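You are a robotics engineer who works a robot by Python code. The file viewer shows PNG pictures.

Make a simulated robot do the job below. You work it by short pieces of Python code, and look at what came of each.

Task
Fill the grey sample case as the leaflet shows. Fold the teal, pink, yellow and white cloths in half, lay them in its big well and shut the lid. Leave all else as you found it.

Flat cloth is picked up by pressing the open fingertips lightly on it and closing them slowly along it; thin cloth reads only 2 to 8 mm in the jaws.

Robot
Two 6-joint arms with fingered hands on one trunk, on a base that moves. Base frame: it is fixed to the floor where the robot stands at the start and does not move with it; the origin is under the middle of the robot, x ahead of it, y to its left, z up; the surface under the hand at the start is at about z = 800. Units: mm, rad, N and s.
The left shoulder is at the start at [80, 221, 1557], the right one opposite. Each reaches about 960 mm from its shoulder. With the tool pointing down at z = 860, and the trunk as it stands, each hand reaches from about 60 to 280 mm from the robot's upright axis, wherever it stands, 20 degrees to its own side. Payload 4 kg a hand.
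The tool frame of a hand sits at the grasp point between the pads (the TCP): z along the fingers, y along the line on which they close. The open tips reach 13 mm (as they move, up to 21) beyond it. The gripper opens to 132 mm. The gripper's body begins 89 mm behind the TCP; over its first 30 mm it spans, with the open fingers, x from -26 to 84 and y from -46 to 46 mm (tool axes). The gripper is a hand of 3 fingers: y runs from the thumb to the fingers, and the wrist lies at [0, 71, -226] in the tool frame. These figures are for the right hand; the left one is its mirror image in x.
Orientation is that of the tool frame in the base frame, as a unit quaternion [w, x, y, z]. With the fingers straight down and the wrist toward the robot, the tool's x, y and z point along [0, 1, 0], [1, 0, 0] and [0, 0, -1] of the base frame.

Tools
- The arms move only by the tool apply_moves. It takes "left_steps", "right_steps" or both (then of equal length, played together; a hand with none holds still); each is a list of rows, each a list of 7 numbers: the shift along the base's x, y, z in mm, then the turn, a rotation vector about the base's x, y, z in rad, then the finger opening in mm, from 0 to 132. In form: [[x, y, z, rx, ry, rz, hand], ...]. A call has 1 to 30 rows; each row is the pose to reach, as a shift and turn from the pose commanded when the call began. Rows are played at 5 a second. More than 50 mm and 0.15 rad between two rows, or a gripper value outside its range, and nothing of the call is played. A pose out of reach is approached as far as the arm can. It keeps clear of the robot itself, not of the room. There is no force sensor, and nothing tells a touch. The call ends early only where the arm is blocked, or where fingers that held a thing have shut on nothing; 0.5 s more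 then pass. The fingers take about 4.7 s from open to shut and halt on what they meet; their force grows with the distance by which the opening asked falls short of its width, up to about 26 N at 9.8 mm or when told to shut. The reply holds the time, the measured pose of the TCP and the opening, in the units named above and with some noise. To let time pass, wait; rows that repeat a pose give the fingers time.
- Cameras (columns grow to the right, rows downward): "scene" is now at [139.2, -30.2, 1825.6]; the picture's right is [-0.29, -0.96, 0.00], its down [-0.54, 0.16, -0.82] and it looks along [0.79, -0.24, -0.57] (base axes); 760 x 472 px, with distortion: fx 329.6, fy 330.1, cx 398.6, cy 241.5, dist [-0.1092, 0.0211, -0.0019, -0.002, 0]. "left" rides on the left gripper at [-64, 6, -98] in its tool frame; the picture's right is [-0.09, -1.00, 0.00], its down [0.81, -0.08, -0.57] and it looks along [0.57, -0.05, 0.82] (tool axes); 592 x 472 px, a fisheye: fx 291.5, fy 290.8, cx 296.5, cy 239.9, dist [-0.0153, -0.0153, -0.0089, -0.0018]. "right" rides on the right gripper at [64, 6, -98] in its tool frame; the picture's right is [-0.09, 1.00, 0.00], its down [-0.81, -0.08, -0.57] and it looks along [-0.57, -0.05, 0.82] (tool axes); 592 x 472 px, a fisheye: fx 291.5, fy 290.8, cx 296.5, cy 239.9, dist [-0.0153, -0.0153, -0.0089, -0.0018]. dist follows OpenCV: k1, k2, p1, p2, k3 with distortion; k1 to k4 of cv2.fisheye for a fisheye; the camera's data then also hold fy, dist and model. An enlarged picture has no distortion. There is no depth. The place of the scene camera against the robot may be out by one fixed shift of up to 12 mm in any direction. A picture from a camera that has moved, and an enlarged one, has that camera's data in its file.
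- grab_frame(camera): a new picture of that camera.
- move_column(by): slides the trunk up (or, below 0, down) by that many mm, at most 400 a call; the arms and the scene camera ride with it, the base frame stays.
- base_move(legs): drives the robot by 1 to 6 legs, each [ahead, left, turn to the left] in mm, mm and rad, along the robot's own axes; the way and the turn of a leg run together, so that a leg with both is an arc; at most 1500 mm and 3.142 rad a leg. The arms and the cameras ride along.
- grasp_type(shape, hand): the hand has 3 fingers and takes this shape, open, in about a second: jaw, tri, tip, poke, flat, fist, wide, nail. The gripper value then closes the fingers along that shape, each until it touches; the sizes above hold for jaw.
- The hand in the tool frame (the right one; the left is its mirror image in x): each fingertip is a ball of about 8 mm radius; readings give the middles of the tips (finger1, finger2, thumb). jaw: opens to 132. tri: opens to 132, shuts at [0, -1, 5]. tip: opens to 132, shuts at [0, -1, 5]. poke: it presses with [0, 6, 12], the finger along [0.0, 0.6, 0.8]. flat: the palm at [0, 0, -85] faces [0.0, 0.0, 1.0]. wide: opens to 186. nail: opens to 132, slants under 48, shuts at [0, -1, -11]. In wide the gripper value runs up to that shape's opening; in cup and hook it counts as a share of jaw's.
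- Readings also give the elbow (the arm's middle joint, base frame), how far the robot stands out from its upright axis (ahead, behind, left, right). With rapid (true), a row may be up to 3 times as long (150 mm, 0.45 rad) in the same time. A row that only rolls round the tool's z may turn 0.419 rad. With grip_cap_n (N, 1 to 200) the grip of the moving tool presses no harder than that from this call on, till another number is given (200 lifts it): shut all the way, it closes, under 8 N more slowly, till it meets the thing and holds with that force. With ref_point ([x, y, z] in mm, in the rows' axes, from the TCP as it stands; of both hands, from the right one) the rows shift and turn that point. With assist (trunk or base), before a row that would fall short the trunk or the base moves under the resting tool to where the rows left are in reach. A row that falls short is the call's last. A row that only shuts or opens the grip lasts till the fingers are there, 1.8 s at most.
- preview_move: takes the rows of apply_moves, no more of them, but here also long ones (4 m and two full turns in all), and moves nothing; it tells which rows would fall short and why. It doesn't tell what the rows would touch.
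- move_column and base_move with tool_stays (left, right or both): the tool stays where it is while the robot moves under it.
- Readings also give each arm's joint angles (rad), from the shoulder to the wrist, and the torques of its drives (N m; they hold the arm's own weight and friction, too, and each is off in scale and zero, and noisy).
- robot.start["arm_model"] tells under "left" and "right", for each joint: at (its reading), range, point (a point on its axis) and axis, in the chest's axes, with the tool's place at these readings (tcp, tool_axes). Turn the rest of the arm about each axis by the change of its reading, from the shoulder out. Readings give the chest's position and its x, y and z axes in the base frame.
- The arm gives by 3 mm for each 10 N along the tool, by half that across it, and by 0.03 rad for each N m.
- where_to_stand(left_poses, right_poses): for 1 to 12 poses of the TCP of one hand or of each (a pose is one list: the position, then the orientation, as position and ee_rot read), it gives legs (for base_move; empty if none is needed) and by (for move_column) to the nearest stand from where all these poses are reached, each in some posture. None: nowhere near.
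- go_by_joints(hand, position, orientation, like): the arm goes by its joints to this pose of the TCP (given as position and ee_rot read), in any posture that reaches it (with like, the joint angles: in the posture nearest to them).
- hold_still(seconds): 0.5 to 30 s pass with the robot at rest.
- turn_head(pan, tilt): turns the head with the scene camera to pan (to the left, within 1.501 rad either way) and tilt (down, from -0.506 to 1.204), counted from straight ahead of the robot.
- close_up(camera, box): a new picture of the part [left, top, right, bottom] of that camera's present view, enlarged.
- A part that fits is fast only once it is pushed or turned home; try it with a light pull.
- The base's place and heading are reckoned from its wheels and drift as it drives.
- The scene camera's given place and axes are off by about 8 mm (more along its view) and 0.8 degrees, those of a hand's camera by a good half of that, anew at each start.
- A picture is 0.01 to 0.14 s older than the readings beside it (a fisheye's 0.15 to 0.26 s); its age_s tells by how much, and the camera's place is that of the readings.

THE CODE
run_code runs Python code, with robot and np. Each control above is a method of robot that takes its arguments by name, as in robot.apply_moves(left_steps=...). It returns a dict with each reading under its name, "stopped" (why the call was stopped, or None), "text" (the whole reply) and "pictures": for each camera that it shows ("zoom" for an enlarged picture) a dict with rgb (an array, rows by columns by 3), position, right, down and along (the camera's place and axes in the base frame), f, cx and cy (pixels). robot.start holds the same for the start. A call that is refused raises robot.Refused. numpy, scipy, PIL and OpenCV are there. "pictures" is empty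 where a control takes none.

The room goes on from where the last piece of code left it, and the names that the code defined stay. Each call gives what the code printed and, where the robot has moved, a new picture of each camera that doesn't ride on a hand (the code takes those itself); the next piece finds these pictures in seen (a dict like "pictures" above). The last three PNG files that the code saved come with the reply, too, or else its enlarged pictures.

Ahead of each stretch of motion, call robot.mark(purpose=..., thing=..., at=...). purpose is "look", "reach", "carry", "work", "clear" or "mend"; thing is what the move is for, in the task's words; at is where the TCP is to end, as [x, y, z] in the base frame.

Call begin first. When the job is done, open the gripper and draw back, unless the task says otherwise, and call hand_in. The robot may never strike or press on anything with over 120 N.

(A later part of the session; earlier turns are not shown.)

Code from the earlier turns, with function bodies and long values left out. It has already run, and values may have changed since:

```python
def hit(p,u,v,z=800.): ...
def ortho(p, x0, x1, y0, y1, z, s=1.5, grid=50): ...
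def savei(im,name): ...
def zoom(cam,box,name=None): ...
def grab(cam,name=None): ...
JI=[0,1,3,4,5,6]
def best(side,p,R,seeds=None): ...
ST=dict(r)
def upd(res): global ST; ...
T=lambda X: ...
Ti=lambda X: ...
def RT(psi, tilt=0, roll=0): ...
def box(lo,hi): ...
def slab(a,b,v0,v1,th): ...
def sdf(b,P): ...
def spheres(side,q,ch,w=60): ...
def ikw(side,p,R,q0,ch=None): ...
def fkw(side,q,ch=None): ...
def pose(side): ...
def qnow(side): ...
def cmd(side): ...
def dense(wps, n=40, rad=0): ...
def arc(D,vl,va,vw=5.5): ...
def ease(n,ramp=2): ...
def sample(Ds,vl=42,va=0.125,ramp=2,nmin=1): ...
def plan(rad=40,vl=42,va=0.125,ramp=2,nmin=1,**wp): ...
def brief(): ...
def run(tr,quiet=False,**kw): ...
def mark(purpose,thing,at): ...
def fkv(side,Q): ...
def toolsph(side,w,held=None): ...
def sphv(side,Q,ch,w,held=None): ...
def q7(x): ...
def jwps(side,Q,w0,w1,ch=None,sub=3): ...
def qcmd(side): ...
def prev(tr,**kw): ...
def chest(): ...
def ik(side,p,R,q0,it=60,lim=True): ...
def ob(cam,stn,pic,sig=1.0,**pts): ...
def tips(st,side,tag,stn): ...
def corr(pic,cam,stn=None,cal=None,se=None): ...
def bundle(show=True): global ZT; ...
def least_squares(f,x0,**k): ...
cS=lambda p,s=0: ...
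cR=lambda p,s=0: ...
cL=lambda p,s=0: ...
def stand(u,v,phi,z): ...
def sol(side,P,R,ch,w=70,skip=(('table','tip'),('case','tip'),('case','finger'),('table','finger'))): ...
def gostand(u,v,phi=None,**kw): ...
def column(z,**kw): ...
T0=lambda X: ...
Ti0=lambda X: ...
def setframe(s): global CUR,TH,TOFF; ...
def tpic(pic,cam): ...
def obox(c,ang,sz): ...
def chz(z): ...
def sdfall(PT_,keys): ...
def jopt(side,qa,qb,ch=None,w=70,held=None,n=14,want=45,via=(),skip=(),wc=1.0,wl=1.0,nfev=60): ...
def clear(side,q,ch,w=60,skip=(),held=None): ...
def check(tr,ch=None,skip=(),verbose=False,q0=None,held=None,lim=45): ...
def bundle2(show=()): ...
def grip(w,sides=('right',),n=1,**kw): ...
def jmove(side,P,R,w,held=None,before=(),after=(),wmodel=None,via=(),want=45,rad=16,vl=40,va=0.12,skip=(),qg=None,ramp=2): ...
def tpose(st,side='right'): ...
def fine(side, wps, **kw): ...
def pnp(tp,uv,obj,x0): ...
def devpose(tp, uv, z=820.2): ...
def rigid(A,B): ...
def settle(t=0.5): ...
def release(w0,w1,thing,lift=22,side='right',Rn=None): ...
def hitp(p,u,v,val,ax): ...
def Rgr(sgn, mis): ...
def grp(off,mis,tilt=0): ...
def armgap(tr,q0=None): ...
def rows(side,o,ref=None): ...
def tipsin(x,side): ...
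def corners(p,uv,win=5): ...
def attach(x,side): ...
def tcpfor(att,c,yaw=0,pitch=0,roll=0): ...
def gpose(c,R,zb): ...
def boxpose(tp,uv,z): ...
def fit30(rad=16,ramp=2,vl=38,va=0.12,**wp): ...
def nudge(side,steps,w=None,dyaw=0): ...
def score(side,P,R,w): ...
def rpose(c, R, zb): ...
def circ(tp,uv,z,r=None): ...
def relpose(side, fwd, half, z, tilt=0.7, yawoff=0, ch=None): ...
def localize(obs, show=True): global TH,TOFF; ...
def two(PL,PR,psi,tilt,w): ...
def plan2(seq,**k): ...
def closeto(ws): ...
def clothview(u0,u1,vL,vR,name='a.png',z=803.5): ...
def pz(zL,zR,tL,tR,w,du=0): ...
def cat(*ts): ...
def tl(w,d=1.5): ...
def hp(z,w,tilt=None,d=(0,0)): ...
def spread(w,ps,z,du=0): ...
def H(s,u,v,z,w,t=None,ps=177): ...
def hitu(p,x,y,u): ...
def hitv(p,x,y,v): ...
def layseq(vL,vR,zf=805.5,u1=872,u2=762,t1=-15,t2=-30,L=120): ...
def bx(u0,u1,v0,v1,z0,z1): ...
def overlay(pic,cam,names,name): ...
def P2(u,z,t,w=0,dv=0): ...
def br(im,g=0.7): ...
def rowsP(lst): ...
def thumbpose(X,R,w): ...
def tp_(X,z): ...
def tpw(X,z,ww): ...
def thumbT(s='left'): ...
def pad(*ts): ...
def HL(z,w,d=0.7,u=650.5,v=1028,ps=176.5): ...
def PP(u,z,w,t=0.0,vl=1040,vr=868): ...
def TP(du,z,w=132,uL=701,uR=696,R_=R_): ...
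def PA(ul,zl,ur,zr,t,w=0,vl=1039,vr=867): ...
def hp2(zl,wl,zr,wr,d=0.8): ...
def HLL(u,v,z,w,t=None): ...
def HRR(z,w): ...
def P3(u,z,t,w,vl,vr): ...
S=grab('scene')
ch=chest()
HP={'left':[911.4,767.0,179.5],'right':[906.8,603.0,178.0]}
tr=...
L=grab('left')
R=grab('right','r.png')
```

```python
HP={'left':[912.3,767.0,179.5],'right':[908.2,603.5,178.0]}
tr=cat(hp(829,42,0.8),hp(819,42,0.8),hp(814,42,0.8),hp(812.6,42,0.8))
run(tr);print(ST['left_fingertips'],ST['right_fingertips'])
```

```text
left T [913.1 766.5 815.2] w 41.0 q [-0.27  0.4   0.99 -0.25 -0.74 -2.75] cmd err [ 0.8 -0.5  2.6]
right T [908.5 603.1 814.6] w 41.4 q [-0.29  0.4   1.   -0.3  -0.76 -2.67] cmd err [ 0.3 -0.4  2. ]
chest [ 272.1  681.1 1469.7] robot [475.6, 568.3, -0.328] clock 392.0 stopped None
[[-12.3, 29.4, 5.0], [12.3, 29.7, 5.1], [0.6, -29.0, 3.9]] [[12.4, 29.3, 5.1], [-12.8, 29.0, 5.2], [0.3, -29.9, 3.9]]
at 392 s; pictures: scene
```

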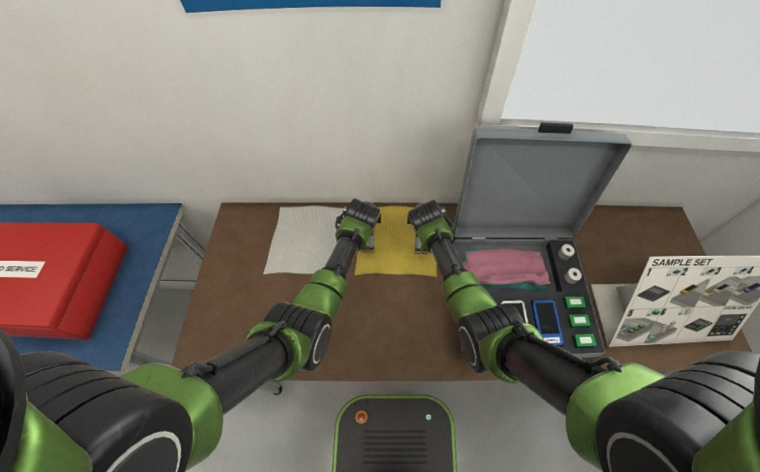

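```python
tr=cat(*[hp((813.0,812.6),w,tl(w,0.8)) for w in (38.5,35,31.5,28,24.5,21,17.5)])
run(tr);settle();print(ST['left_fingertips'],ST['right_fingertips'])
L=grab('left','l.png');R=grab('right','r.png')
savei(np.hstack([ortho(tpic(L,'left'),770,1070,670,830,804.5,s=3,grid=20),ortho(tpic(R,'right'),770,1070,520,680,804.5,s=3,grid=20)]),'a.png')
```

```text
left T [912.2 766.1 813.7] w 12.2 q [-0.27  0.4   0.99 -0.23 -0.74 -2.77] cmd err [-0.1 -0.9  0.7]
right T [908.  603.5 813. ] w 12.6 q [-0.29  0.4   0.99 -0.29 -0.76 -2.68] cmd err [-0.2  0.   0.4]
chest [ 273.6  681.  1469.6] robot [475.7, 568.3, -0.328] clock 394.3 stopped None
[[-11.8, 11.7, 4.0], [11.2, 10.4, 3.5], [0.3, -12.5, 3.3]] [[12.7, 11.8, 4.1], [-12.1, 11.3, 3.9], [0.1, -12.4, 1.3]]
at 395 s; pictures: scene, l.png, r.png, a.png
```

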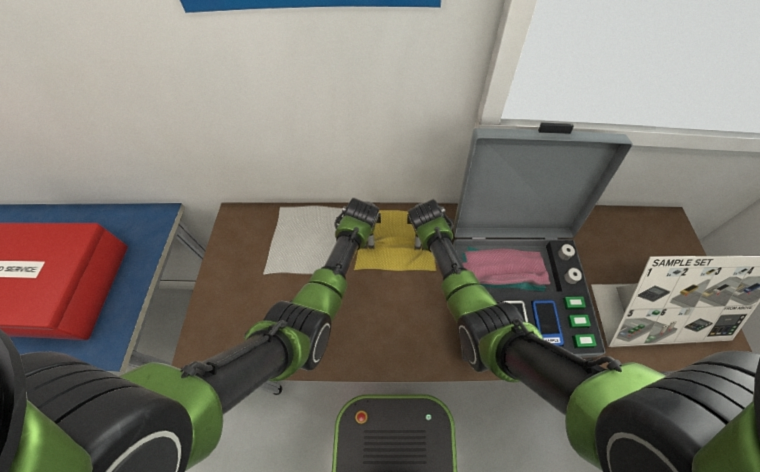

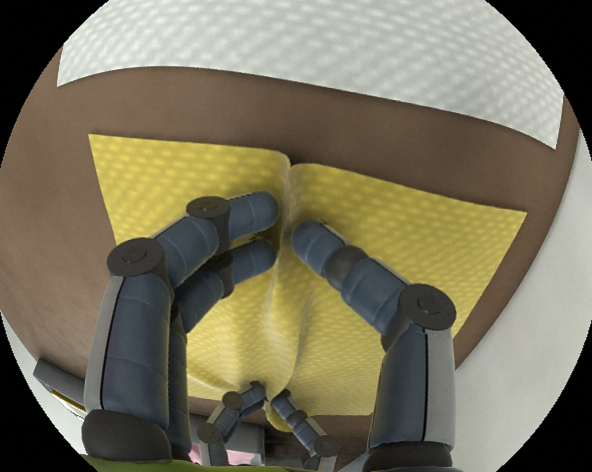

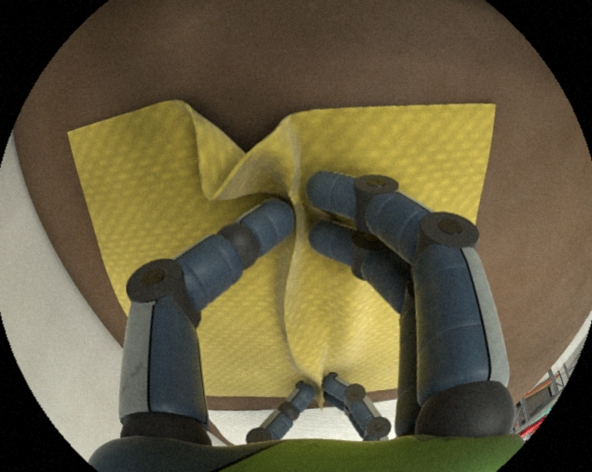

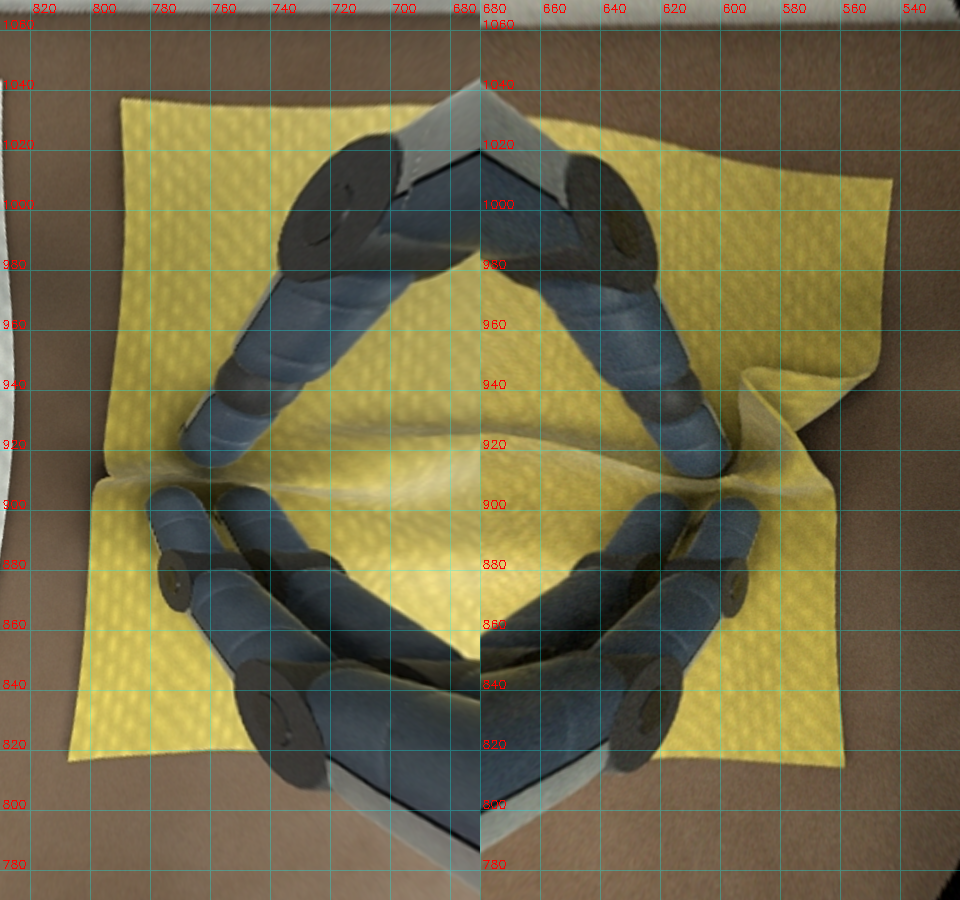

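```python
mark('work','yellow cloth',Ti([906,767,864]))
tr=cat(hp(812.4,0,1.5),hp(812.4,0,1.5),hp(812.4,0,1.5),*[hp(z,0,1.5,d=(du,0)) for z,du in ((817,0),(826,0),(839,-1),(853,-3),(864,-6))])
run(tr);print(ST['left_fingertips'],ST['right_fingertips'])
L=grab('left','l.png');R=grab('right','r.png')
```

```text
left T [906.1 765.8 864.3] w 8.6 q [-0.27  0.35  1.22 -0.2  -0.92 -2.81] cmd err [-0.2 -1.2  0.3]
right T [902.3 603.3 864. ] w 9.0 q [-0.29  0.35  1.23 -0.25 -0.94 -2.73] cmd err [ 0.1 -0.2  0. ]
chest [ 273.5  681.1 1469.6] robot [475.6, 568.3, -0.328] clock 397.0 stopped None
[[-11.9, 6.8, 1.5], [12.1, 7.2, 2.3], [0.0, -4.6, -0.3]] [[11.3, 8.3, 3.0], [-11.3, 7.5, 2.9], [0.0, -7.2, 0.7]]
at 398 s; pictures: scene, l.png, r.png
```

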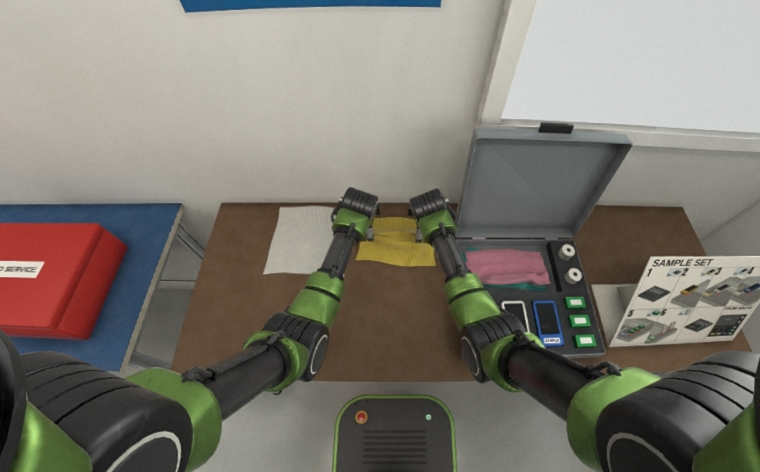

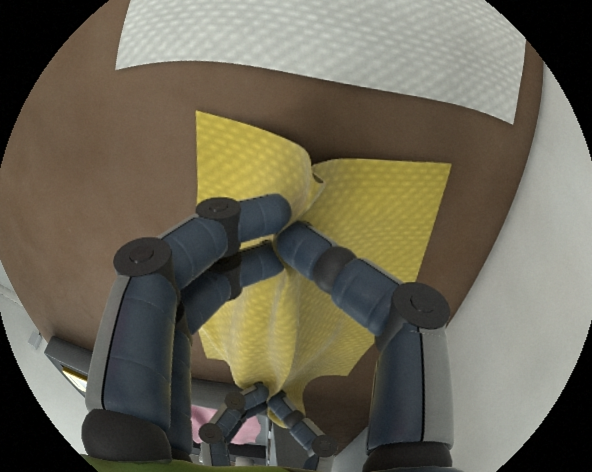

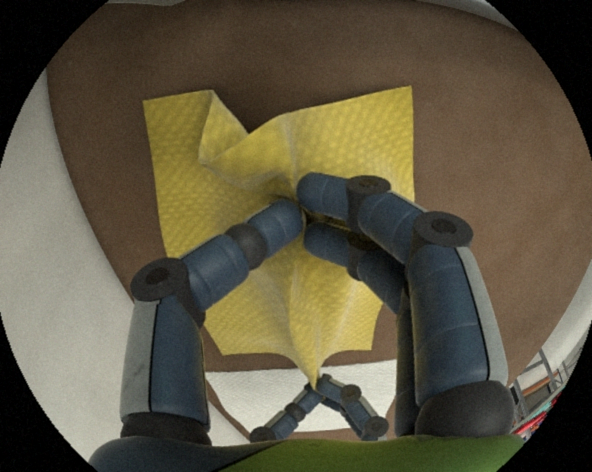

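```python
mark('work','yellow cloth',Ti([800,767,1005]))
tr=plan2([two((893,767,925),(892,604,925),179.5,-4,0),two((865,767,975),(865,604,975),180,-10,0),two((800,767,1005),(800,604,1005),180,-13,0)],rad=30,vl=28)
check(tr,lim=30);armgap(tr)
run(tr);settle();print(ST['left_fingertips'],ST['right_fingertips'])
L=grab('left','l.png');R=grab('right','r.png');z=zoom('scene',[300,190,490,320],'z.png')
```

```text
left 9 rows; ikerr 0.000 margin 0.18 maxdq 0.13 q [-0.39 -0.02  2.04 -0.34 -1.16 -2.76] {}
right 9 rows; ikerr 0.000 margin 0.22 maxdq 0.12 q [-0.41 -0.01  2.04 -0.36 -1.17 -2.74] {'lidL': (14, 'cam', 0)}
arm gap (34, 0, 'wrist', 'wrist')
left T [ 800.6  766.6 1004.7] w 8.6 q [-0.39 -0.02  2.04 -0.34 -1.16 -2.76] cmd err [ 0.6 -0.4 -0.3]
right T [ 800.1  604.  1004.8] w 9.0 q [-0.41 -0.01  2.03 -0.36 -1.16 -2.73] cmd err [ 0.1 -0.  -0.2]
chest [ 272.4  681.1 1469.6] robot [475.6, 568.3, -0.328] clock 400.8 stopped None
[[-11.9, 6.8, 1.5], [12.5, 7.4, 3.3], [0.0, -4.6, -0.3]] [[11.3, 8.3, 3.0], [-11.3, 7.5, 2.9], [0.0, -7.2, 0.7]]
at 403 s; pictures: scene, l.png, r.png, z.png
```

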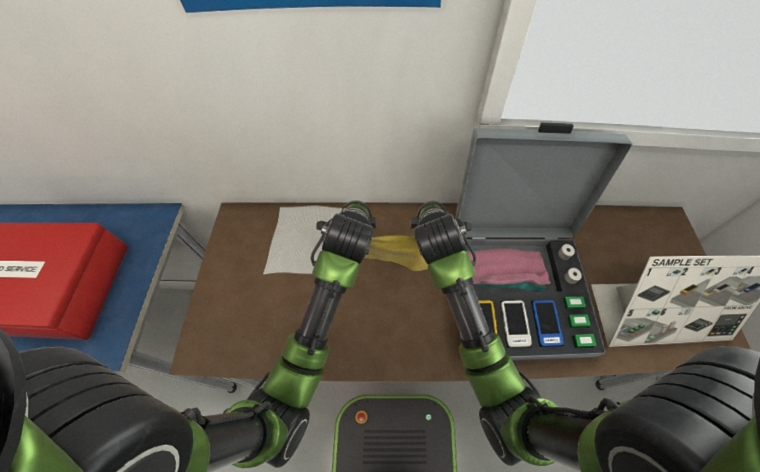

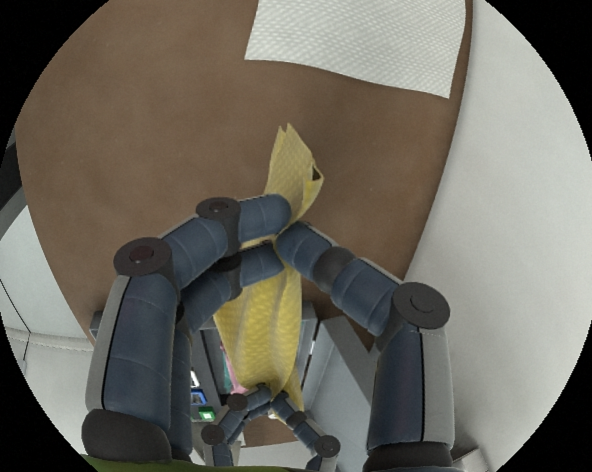

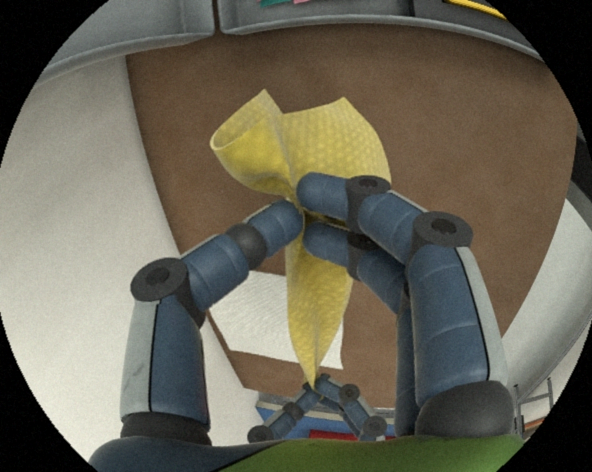

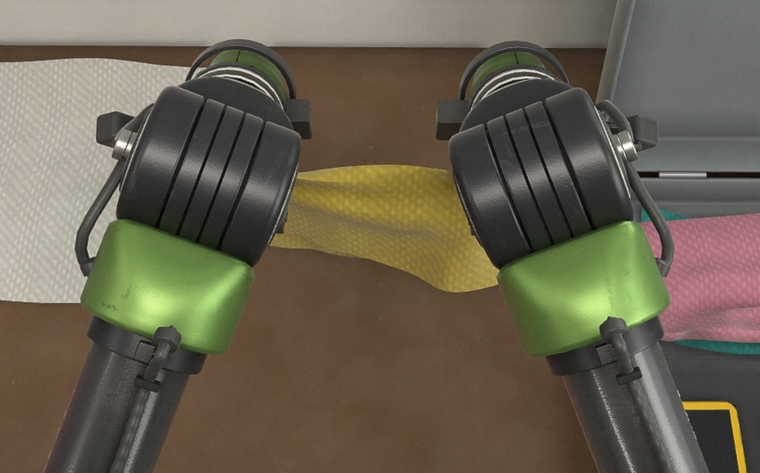

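```python
zt=tpic(z,'scene');Lt=tpic(L,'left');Rt=tpic(R,'right')
for x,y in ((275,247),(340,255),(400,268),(455,292),(495,285)): print((x,y),[hitu(zt,x,y,u).round(0) for u in (765,785,805)])
for x,y in ((280,125),(289,123),(213,318)): print('L',[hit(Lt,x,y,zz).round(0) for zz in (870,885,900)])
for x,y in ((265,89),(345,97),(389,180),(351,280)): print('R',[hit(Rt,x,y,zz).round(0) for zz in (870,885,900)])
print('apex R',hit(Rt,210,145,1000),hit(Rt,210,145,985))
mark('carry','yellow cloth',Ti([795,437,1005]))
gostand(265,349,0);settle()
S=grab('scene');L=grab('left','l.png');R=grab('right','r.png')
overlay(S,'scene',['wFL','wFR','wBL','wBR','LTL','LBR','tabBR','lidTL','latL','latR'],'s2.png')
```

```text
(275, 247) [array([765., 757., 971.]), array([785., 761., 933.]), array([805., 764., 895.])]
(340, 255) [array([765., 711., 960.]), array([785., 713., 921.]), array([805., 715., 882.])]
(400, 268) [array([765., 668., 939.]), array([785., 668., 899.]), array([805., 667., 859.])]
(455, 292) [array([765., 626., 899.]), array([785., 623., 857.]), array([805., 621., 815.])]
(495, 285) [array([765., 597., 912.]), array([785., 593., 870.]), array([805., 588., 829.])]
L [array([820., 782., 870.]), array([817., 785., 885.]), array([814., 789., 900.])]
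L [array([827., 784., 870.]), array([824., 787., 885.]), array([821., 790., 900.])]
L [array([753., 557., 870.]), array([755., 575., 885.]), array([756., 593., 900.])]
R [array([854., 561., 870.]), array([849., 560., 885.]), array([843., 559., 900.])]
R [array([790., 572., 870.]), array([789., 570., 885.]), array([788., 568., 900.])]
R [array([754., 643., 870.]), array([756., 636., 885.]), array([757., 630., 900.])]
R [array([786., 761., 870.]), array([785., 747., 885.]), array([784., 733., 900.])]
apex R [ 835.96  571.14 1000.  ] [845.04 575.26 985.  ]
leg [  -8.02 -332.15] -0.0009295956212252987
left T [ 795.2  439.8 1004.8] w 8.6 q [-0.39 -0.02  2.04 -0.34 -1.16 -2.76] cmd err 
right T [ 794.8  277.4 1005.1] w 9.0 q [-0.41 -0.01  2.03 -0.36 -1.16 -2.73] cmd err 
chest [ 267.1  355.9 1469.6] robot [358.8, 259.4, -0.331] clock 405.4 stopped None
at 407 s; pictures: scene, l.png, r.png, s2.png
```

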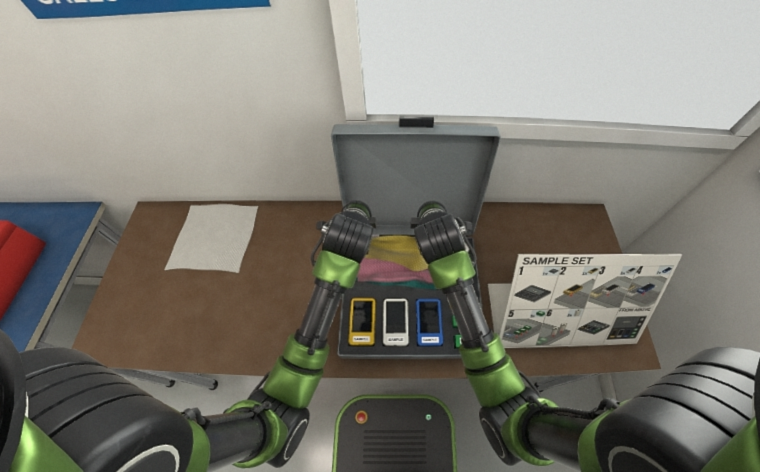

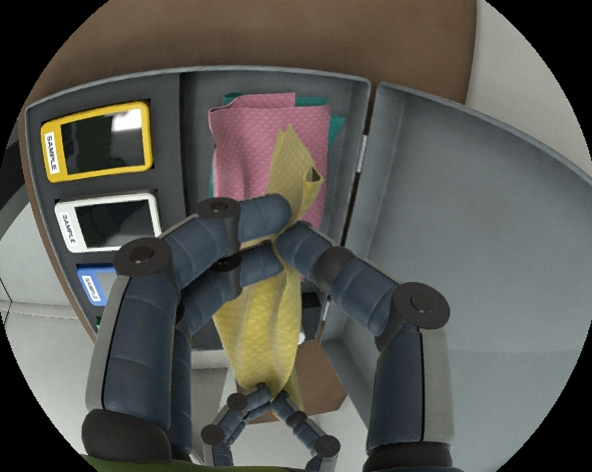

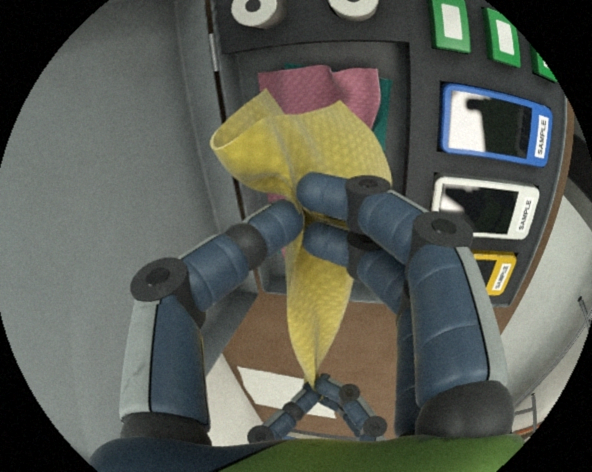

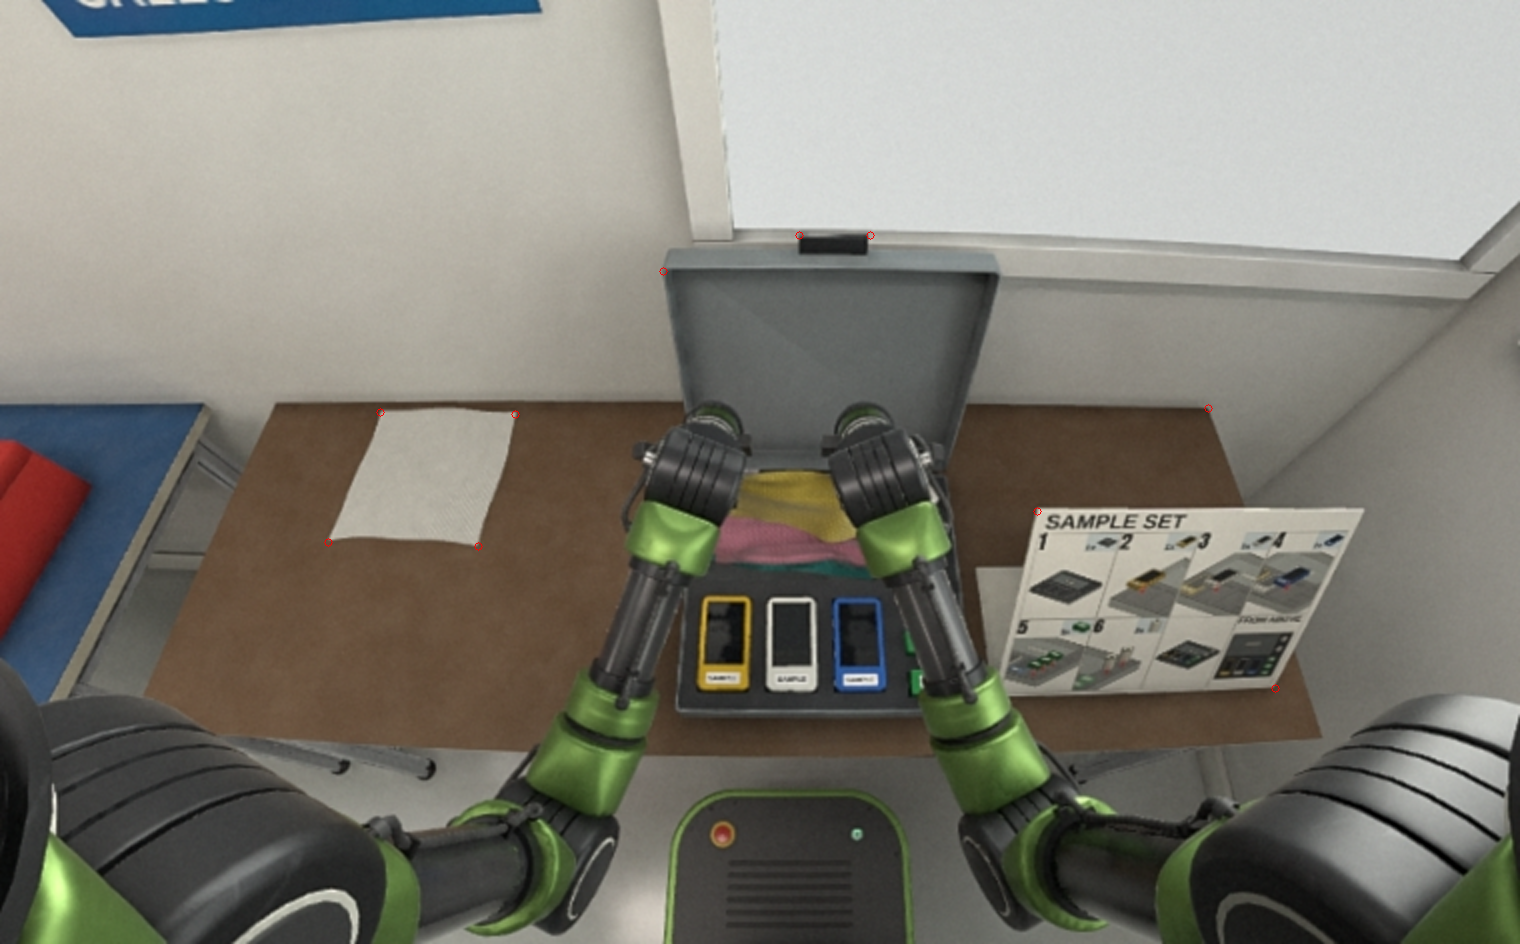

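```python
localize([(L,'left','d1BL',149,100),(L,'left','d1FL',40,123),(R,'right','wellFR',408,41.5),(R,'right','d3BR',444,82),(S,'scene','wFL',165,269.5),(S,'scene','wFR',239,272),(S,'scene','LTL',518.5,254.5)])
mark('carry','yellow cloth',Ti([760,439,845]))
vL,vR=439,276
t1=plan2([P2(865,990,-15),P2(891,958,-16),P2(892,934,-16)],rad=25,vl=28)
check(t1,lim=40)
run(t1,quiet=True)
tr=plan2([P2(836,908,-14),P2(783,854,-9),P2(760,845,-7)],rad=18,vl=17)
check(tr,lim=15)
run(tr);settle()
L=grab('left');R=grab('right');savei(br(L['rgb']),'l.png');savei(br(R['rgb']),'r.png');z=zoom('scene',[320,200,490,320],'z.png')
```

```text
shift [-1.9  0.3] deg -0.17 base [259.9 351. ] phi 0.05
[[-0.1, -1.5], [-2.2, -2.2], [1.8, -0.2], [-3.6, 0.9], [0.5, -0.4], [0.8, 2.5], [0.9, 1.1]]
left 7 rows; ikerr 0.000 margin 0.22 maxdq 0.10 q [-0.31  0.16  1.6  -0.35 -0.84 -2.72] {'lid': (37, 'finger', 6)}
right 7 rows; ikerr 0.000 margin 0.25 maxdq 0.10 q [-0.33  0.16  1.6  -0.37 -0.84 -2.7 ] {'lid': (37, 'finger', 6)}
left 12 rows; ikerr 0.000 margin 0.28 maxdq 0.03 q [-0.4  -0.09  1.68 -0.39 -0.85 -2.6 ] {'cnear': (13, 'tip', 11)}
right 12 rows; ikerr 0.000 margin 0.31 maxdq 0.03 q [-0.42 -0.09  1.68 -0.41 -0.86 -2.56] {'cnear': (13, 'tip', 11)}
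left T [760.2 438.4 844.9] w 8.6 q [-0.4  -0.09  1.68 -0.39 -0.84 -2.59] cmd err [ 0.2 -0.6 -0.1]
right T [759.5 276.2 844.9] w 9.0 q [-0.42 -0.08  1.67 -0.41 -0.86 -2.56] cmd err [-0.5  0.2 -0.1]
chest [ 264.5  352.4 1469.6] robot [358.7, 259.1, -0.331] clock 412.7 stopped None
at 414 s; pictures: scene, l.png, r.png, z.png
```

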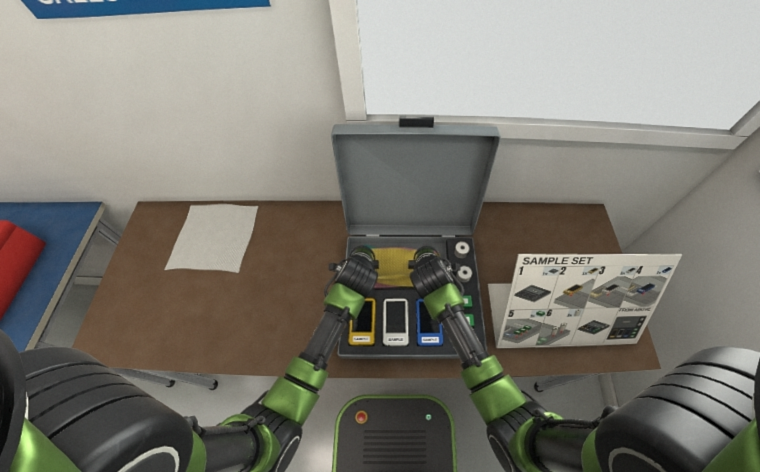

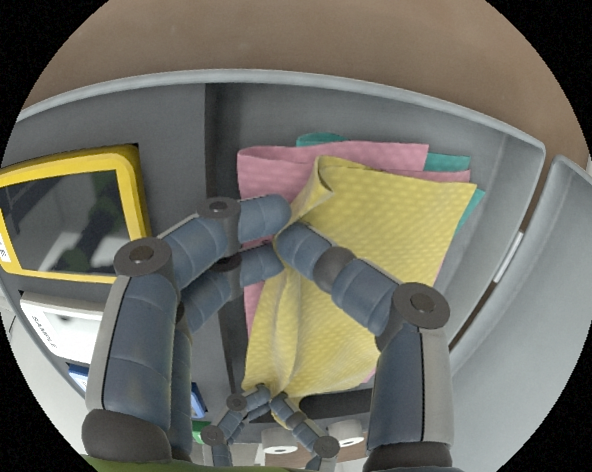

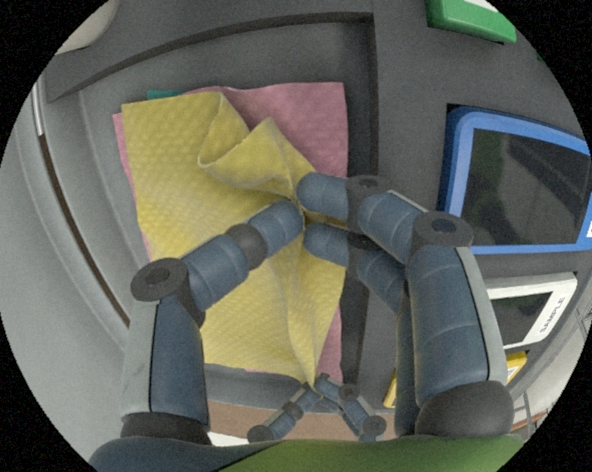

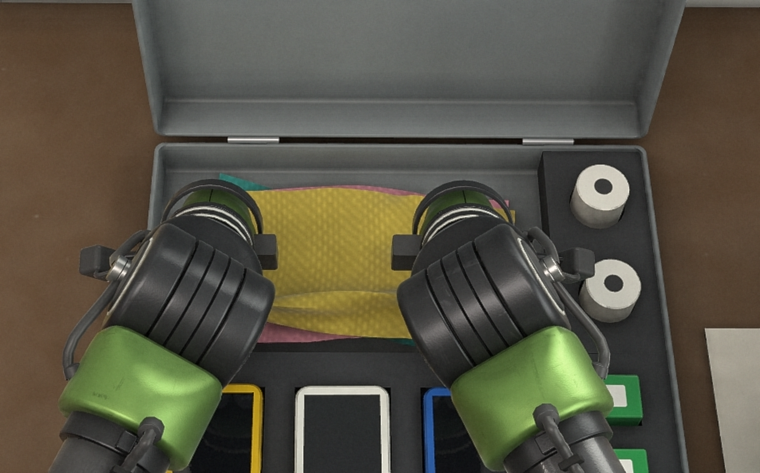

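```python
a=zoom('scene',[365,245,425,295],'zs.png');b=zoom('left',[215,270,335,410]);savei(br(b['rgb']),'zl.png');c=zoom('right',[180,70,380,300]);savei(br(c['rgb']),'zr.png')
```

```text
at 414 s; pictures: zs.png, zl.png, zr.png
```

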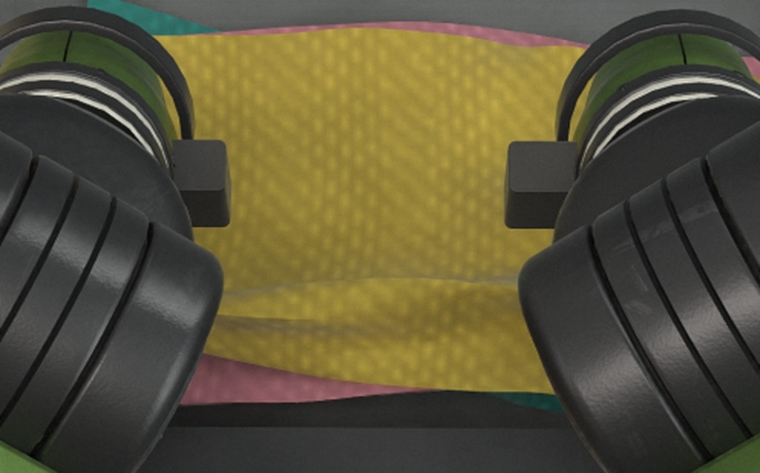

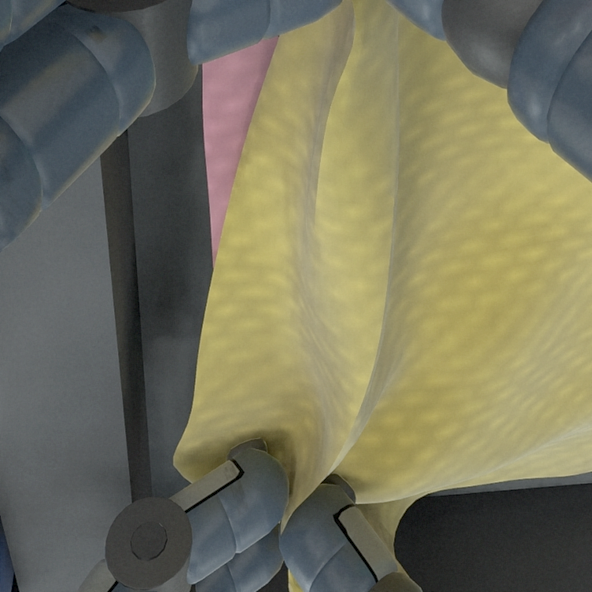

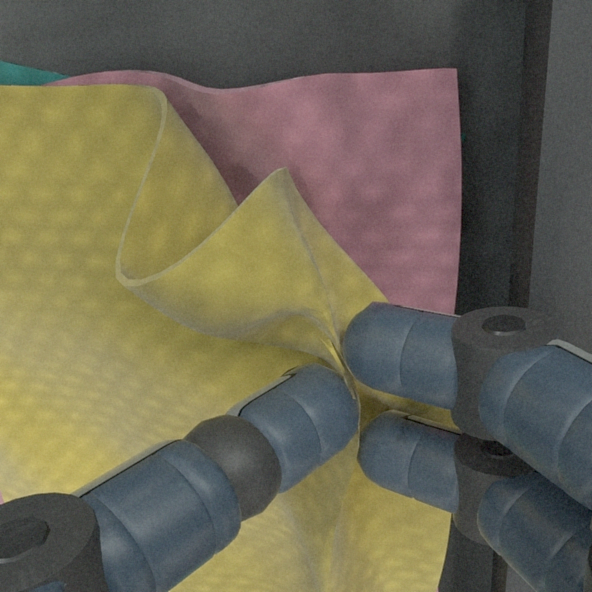

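```python
mark('clear','yellow cloth',Ti([733,437,925]))
tr=rowsP([P2(761,843,-7,14),P2(762,842,-7,22),P2(761,842,-7,25),P2(755,844,-7,25),P2(747,849,-7,25),P2(739,858,-6,26),P2(734,873,-5,30),P3(733,894,-4,35,438,272),P3(733,913,-3,40,437,268),P3(733,925,-2,42,437,266)])
check(tr,lim=15);armgap(tr)
run(tr);settle()
L=grab('left');R=grab('right');z=zoom('scene',[320,200,490,320],'z.png');savei(br(R['rgb']),'r.png')
savei(br(np.hstack([ortho(tpic(L,'left'),715,910,340,510,825,s=3,grid=20),ortho(tpic(R,'right'),715,910,180,350,825,s=3,grid=20)])),'a.png')
```

```text
left 10 rows; ikerr 0.000 margin 0.29 maxdq 0.08 q [-0.42 -0.1   1.95 -0.29 -1.17 -2.71] {'cnear': (-2, 'tip', 4), 'yelP': (12, 'tip', 4)}
right 10 rows; ikerr 0.000 margin 0.29 maxdq 0.07 q [-0.41 -0.11  1.95 -0.29 -1.17 -2.71] {'cnear': (-2, 'tip', 4), 'blueP': (14, 'tip', 4)}
arm gap (35, 0, 'wrist', 'wrist')
left T [732.1 436.8 925.5] w 42.1 q [-0.42 -0.1   1.95 -0.31 -1.17 -2.7 ] cmd err [-0.9 -0.2  0.5]
right T [732.9 265.5 925.1] w 41.8 q [-0.4  -0.11  1.95 -0.29 -1.17 -2.71] cmd err [-0.1 -0.5  0.1]
chest [ 264.5  352.4 1469.6] robot [358.6, 259.1, -0.331] clock 416.6 stopped None
at 417 s; pictures: scene, z.png, r.png, a.png
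```

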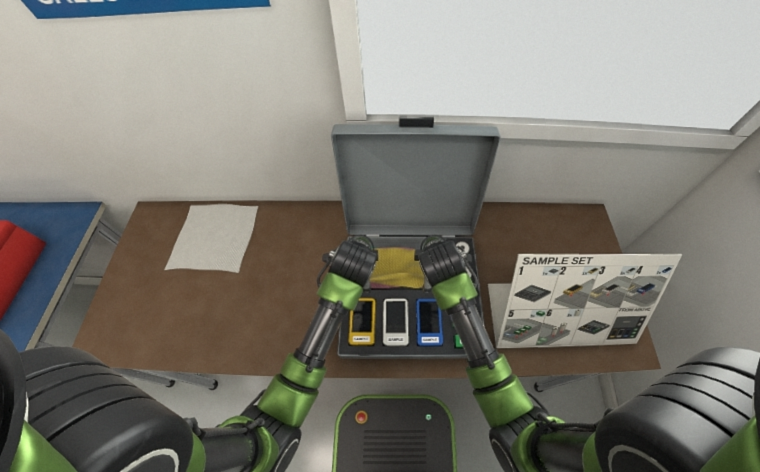

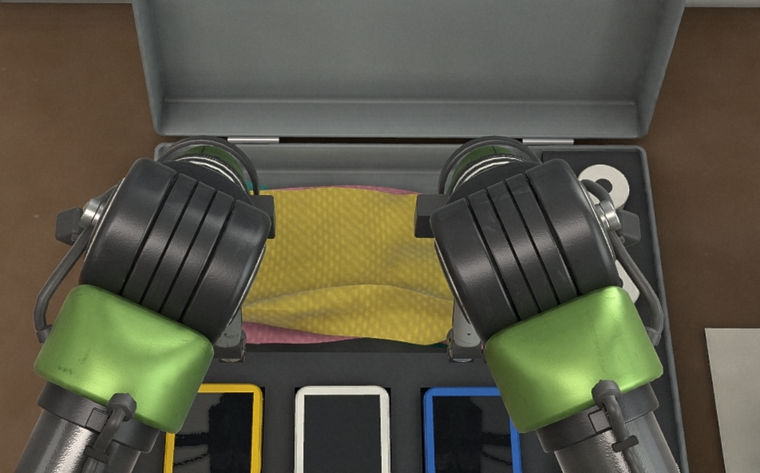

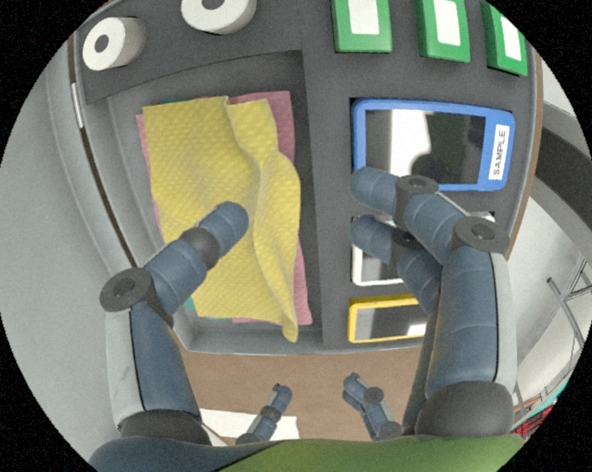

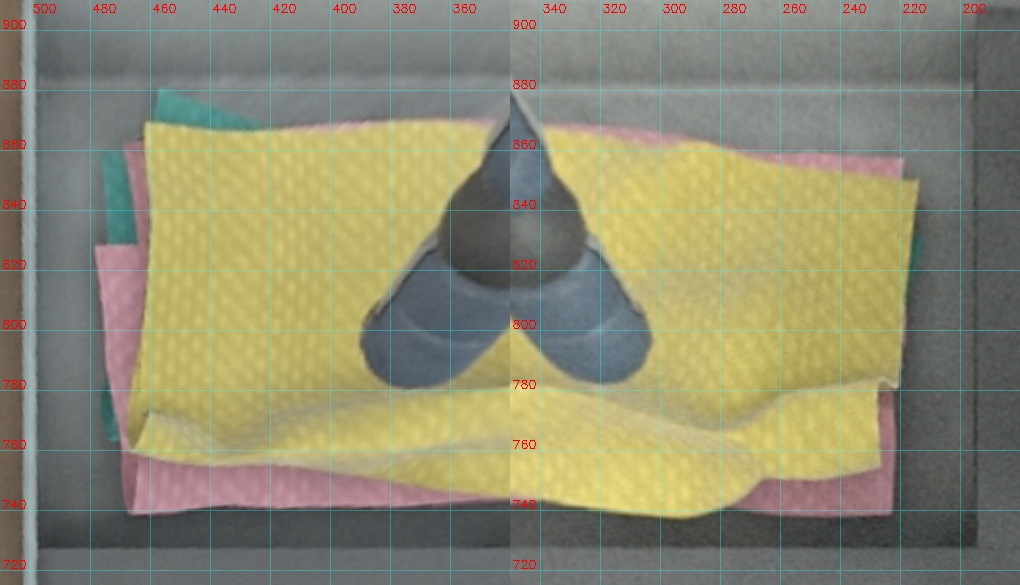

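```python
d=zoom('right',[130,70,310,170]);savei(br(d['rgb']),'zr.png');a=zoom('left',[290,70,490,180]);savei(br(a['rgb']),'zl.png');b=zoom('left',[270,260,450,360]);savei(br(b['rgb']),'zl2.png')
```

```text
at 417 s; pictures: zr.png, zl.png, zl2.png
```

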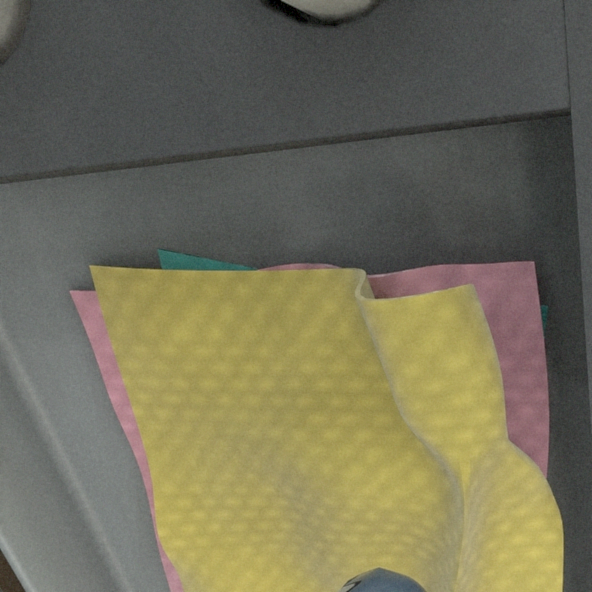

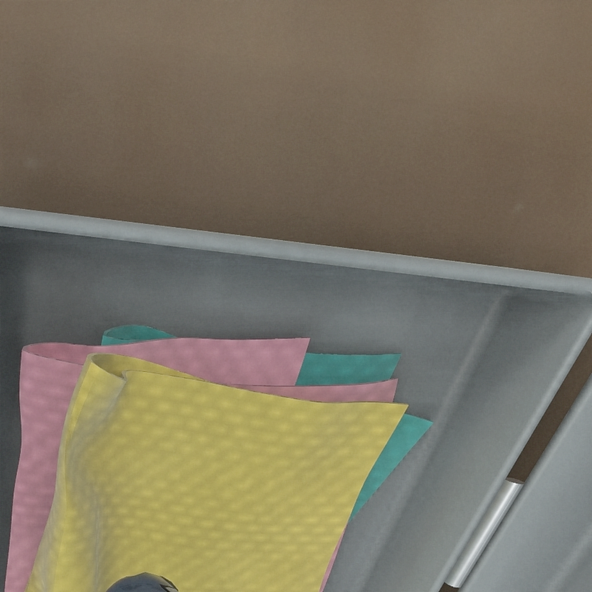

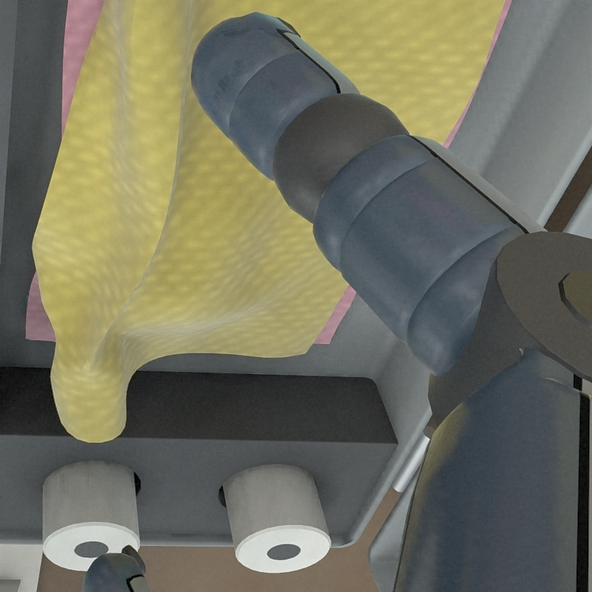

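```python
mark('reach','white cloth',Ti([740,1038,925]))
gostand(268,955,0);settle()
S=grab('scene');L=grab('left','l.png');R=grab('right','r.png')
z=zoom('scene',[510,200,700,330],'z.png')
```

```text
leg [  8.49 603.96] -0.0008193016639537753
left T [ 740.9 1049.1  924.9] w 42.1 q [-0.42 -0.1   1.94 -0.31 -1.17 -2.7 ] cmd err 
right T [741.2 877.9 925.3] w 41.8 q [-0.4  -0.11  1.95 -0.29 -1.17 -2.71] cmd err 
chest [ 272.6  967.  1469.6] robot [571.6, 837.5, -0.332] clock 420.5 stopped None
at 421 s; pictures: scene, l.png, r.png, z.png
```

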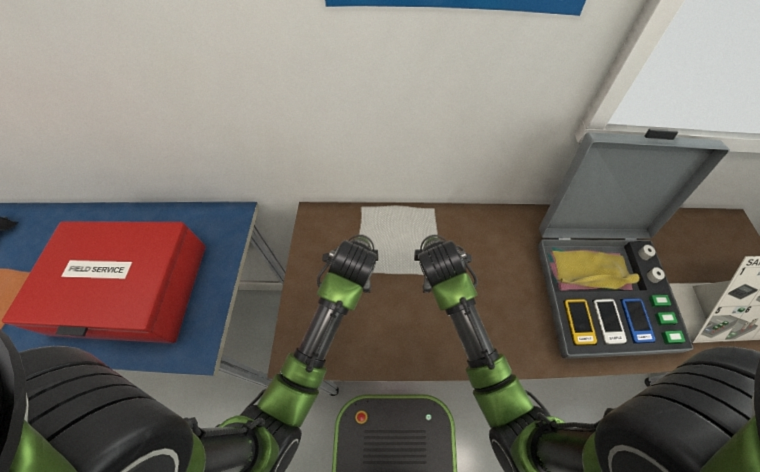

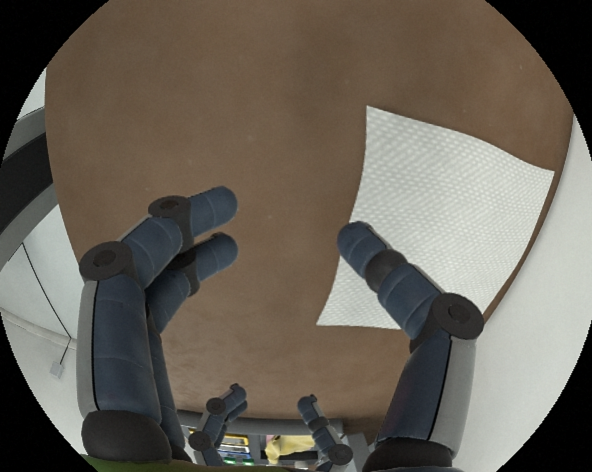

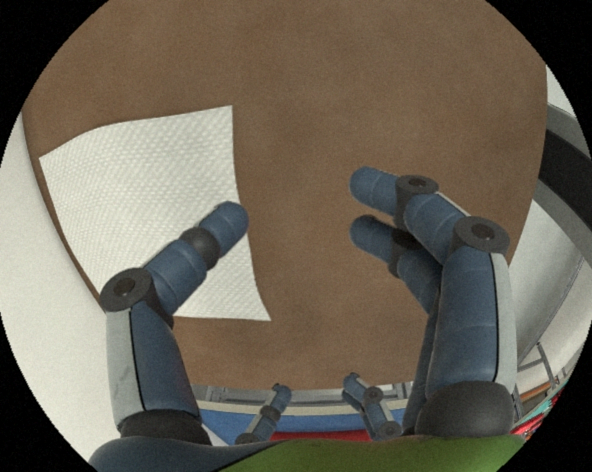

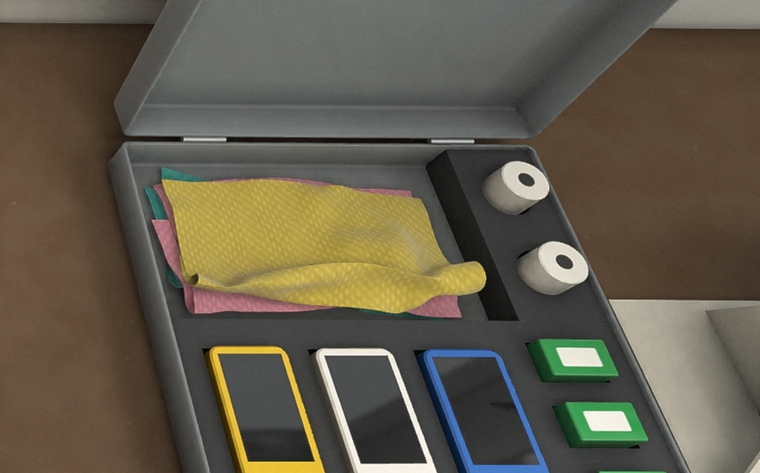

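```python
localize([(L,'left','wFL',367,105),(L,'left','wFR',316,325),(L,'left','wBL',554,171.5),(R,'right','wFR',232,105),(R,'right','wFL',271,321),(R,'right','wBR',39,158),(S,'scene','d1FL',574,346)][:6])
HP={'left':[912.0,1046.0,179.5],'right':[908.5,860.0,178.0]}
mark('reach','white cloth',Ti([912,1046,813]))
tr=plan(rad=40,vl=34,**{s:[(Ti([HP[s][0]-25,HP[s][1],900]),RT(HP[s][2],0),42),(Ti([HP[s][0],HP[s][1],862]),RT(HP[s][2],0.8),42),(Ti([HP[s][0],HP[s][1],840]),RT(HP[s][2],0.8),42)] for s in HP})
check(tr,lim=30);armgap(tr)
run(tr);settle()
L=grab('left');R=grab('right')
savei(np.hstack([ortho(tpic(L,'left'),770,1070,950,1110,804.5,s=3,grid=20),ortho(tpic(R,'right'),770,1070,800,960,804.5,s=3,grid=20)]),'a.png')
```

```text
shift [ -0.3 -10.8] deg -0.51 base [269.2 951.9] phi 0.55
[[1.6, -0.0], [2.7, 2.5], [-2.7, -1.2], [0.8, 0.7], [-0.1, -4.7], [-5.2, 0.7]]
left 9 rows; ikerr 0.000 margin 0.17 maxdq 0.16 q [-0.26  0.38  1.1  -0.21 -0.83 -2.81] {'table': (23, 'tip', 8)}
right 9 rows; ikerr 0.000 margin 0.22 maxdq 0.15 q [-0.25  0.35  1.14 -0.25 -0.85 -2.74] {'table': (23, 'tip', 8)}
arm gap (42, 0, 'wrist', 'wrist')
left T [ 911.8 1046.9  839.8] w 42.1 q [-0.26  0.37  1.12 -0.21 -0.83 -2.81] cmd err [-0.2  0.9 -0.2]
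right T [908.5 860.  839.7] w 41.8 q [-0.25  0.35  1.15 -0.25 -0.85 -2.75] cmd err [ 0.   0.  -0.3]
chest [ 274.6  952.  1469.6] robot [567.0, 834.4, -0.331] clock 423.9 stopped None
at 424 s; pictures: scene, a.png
```

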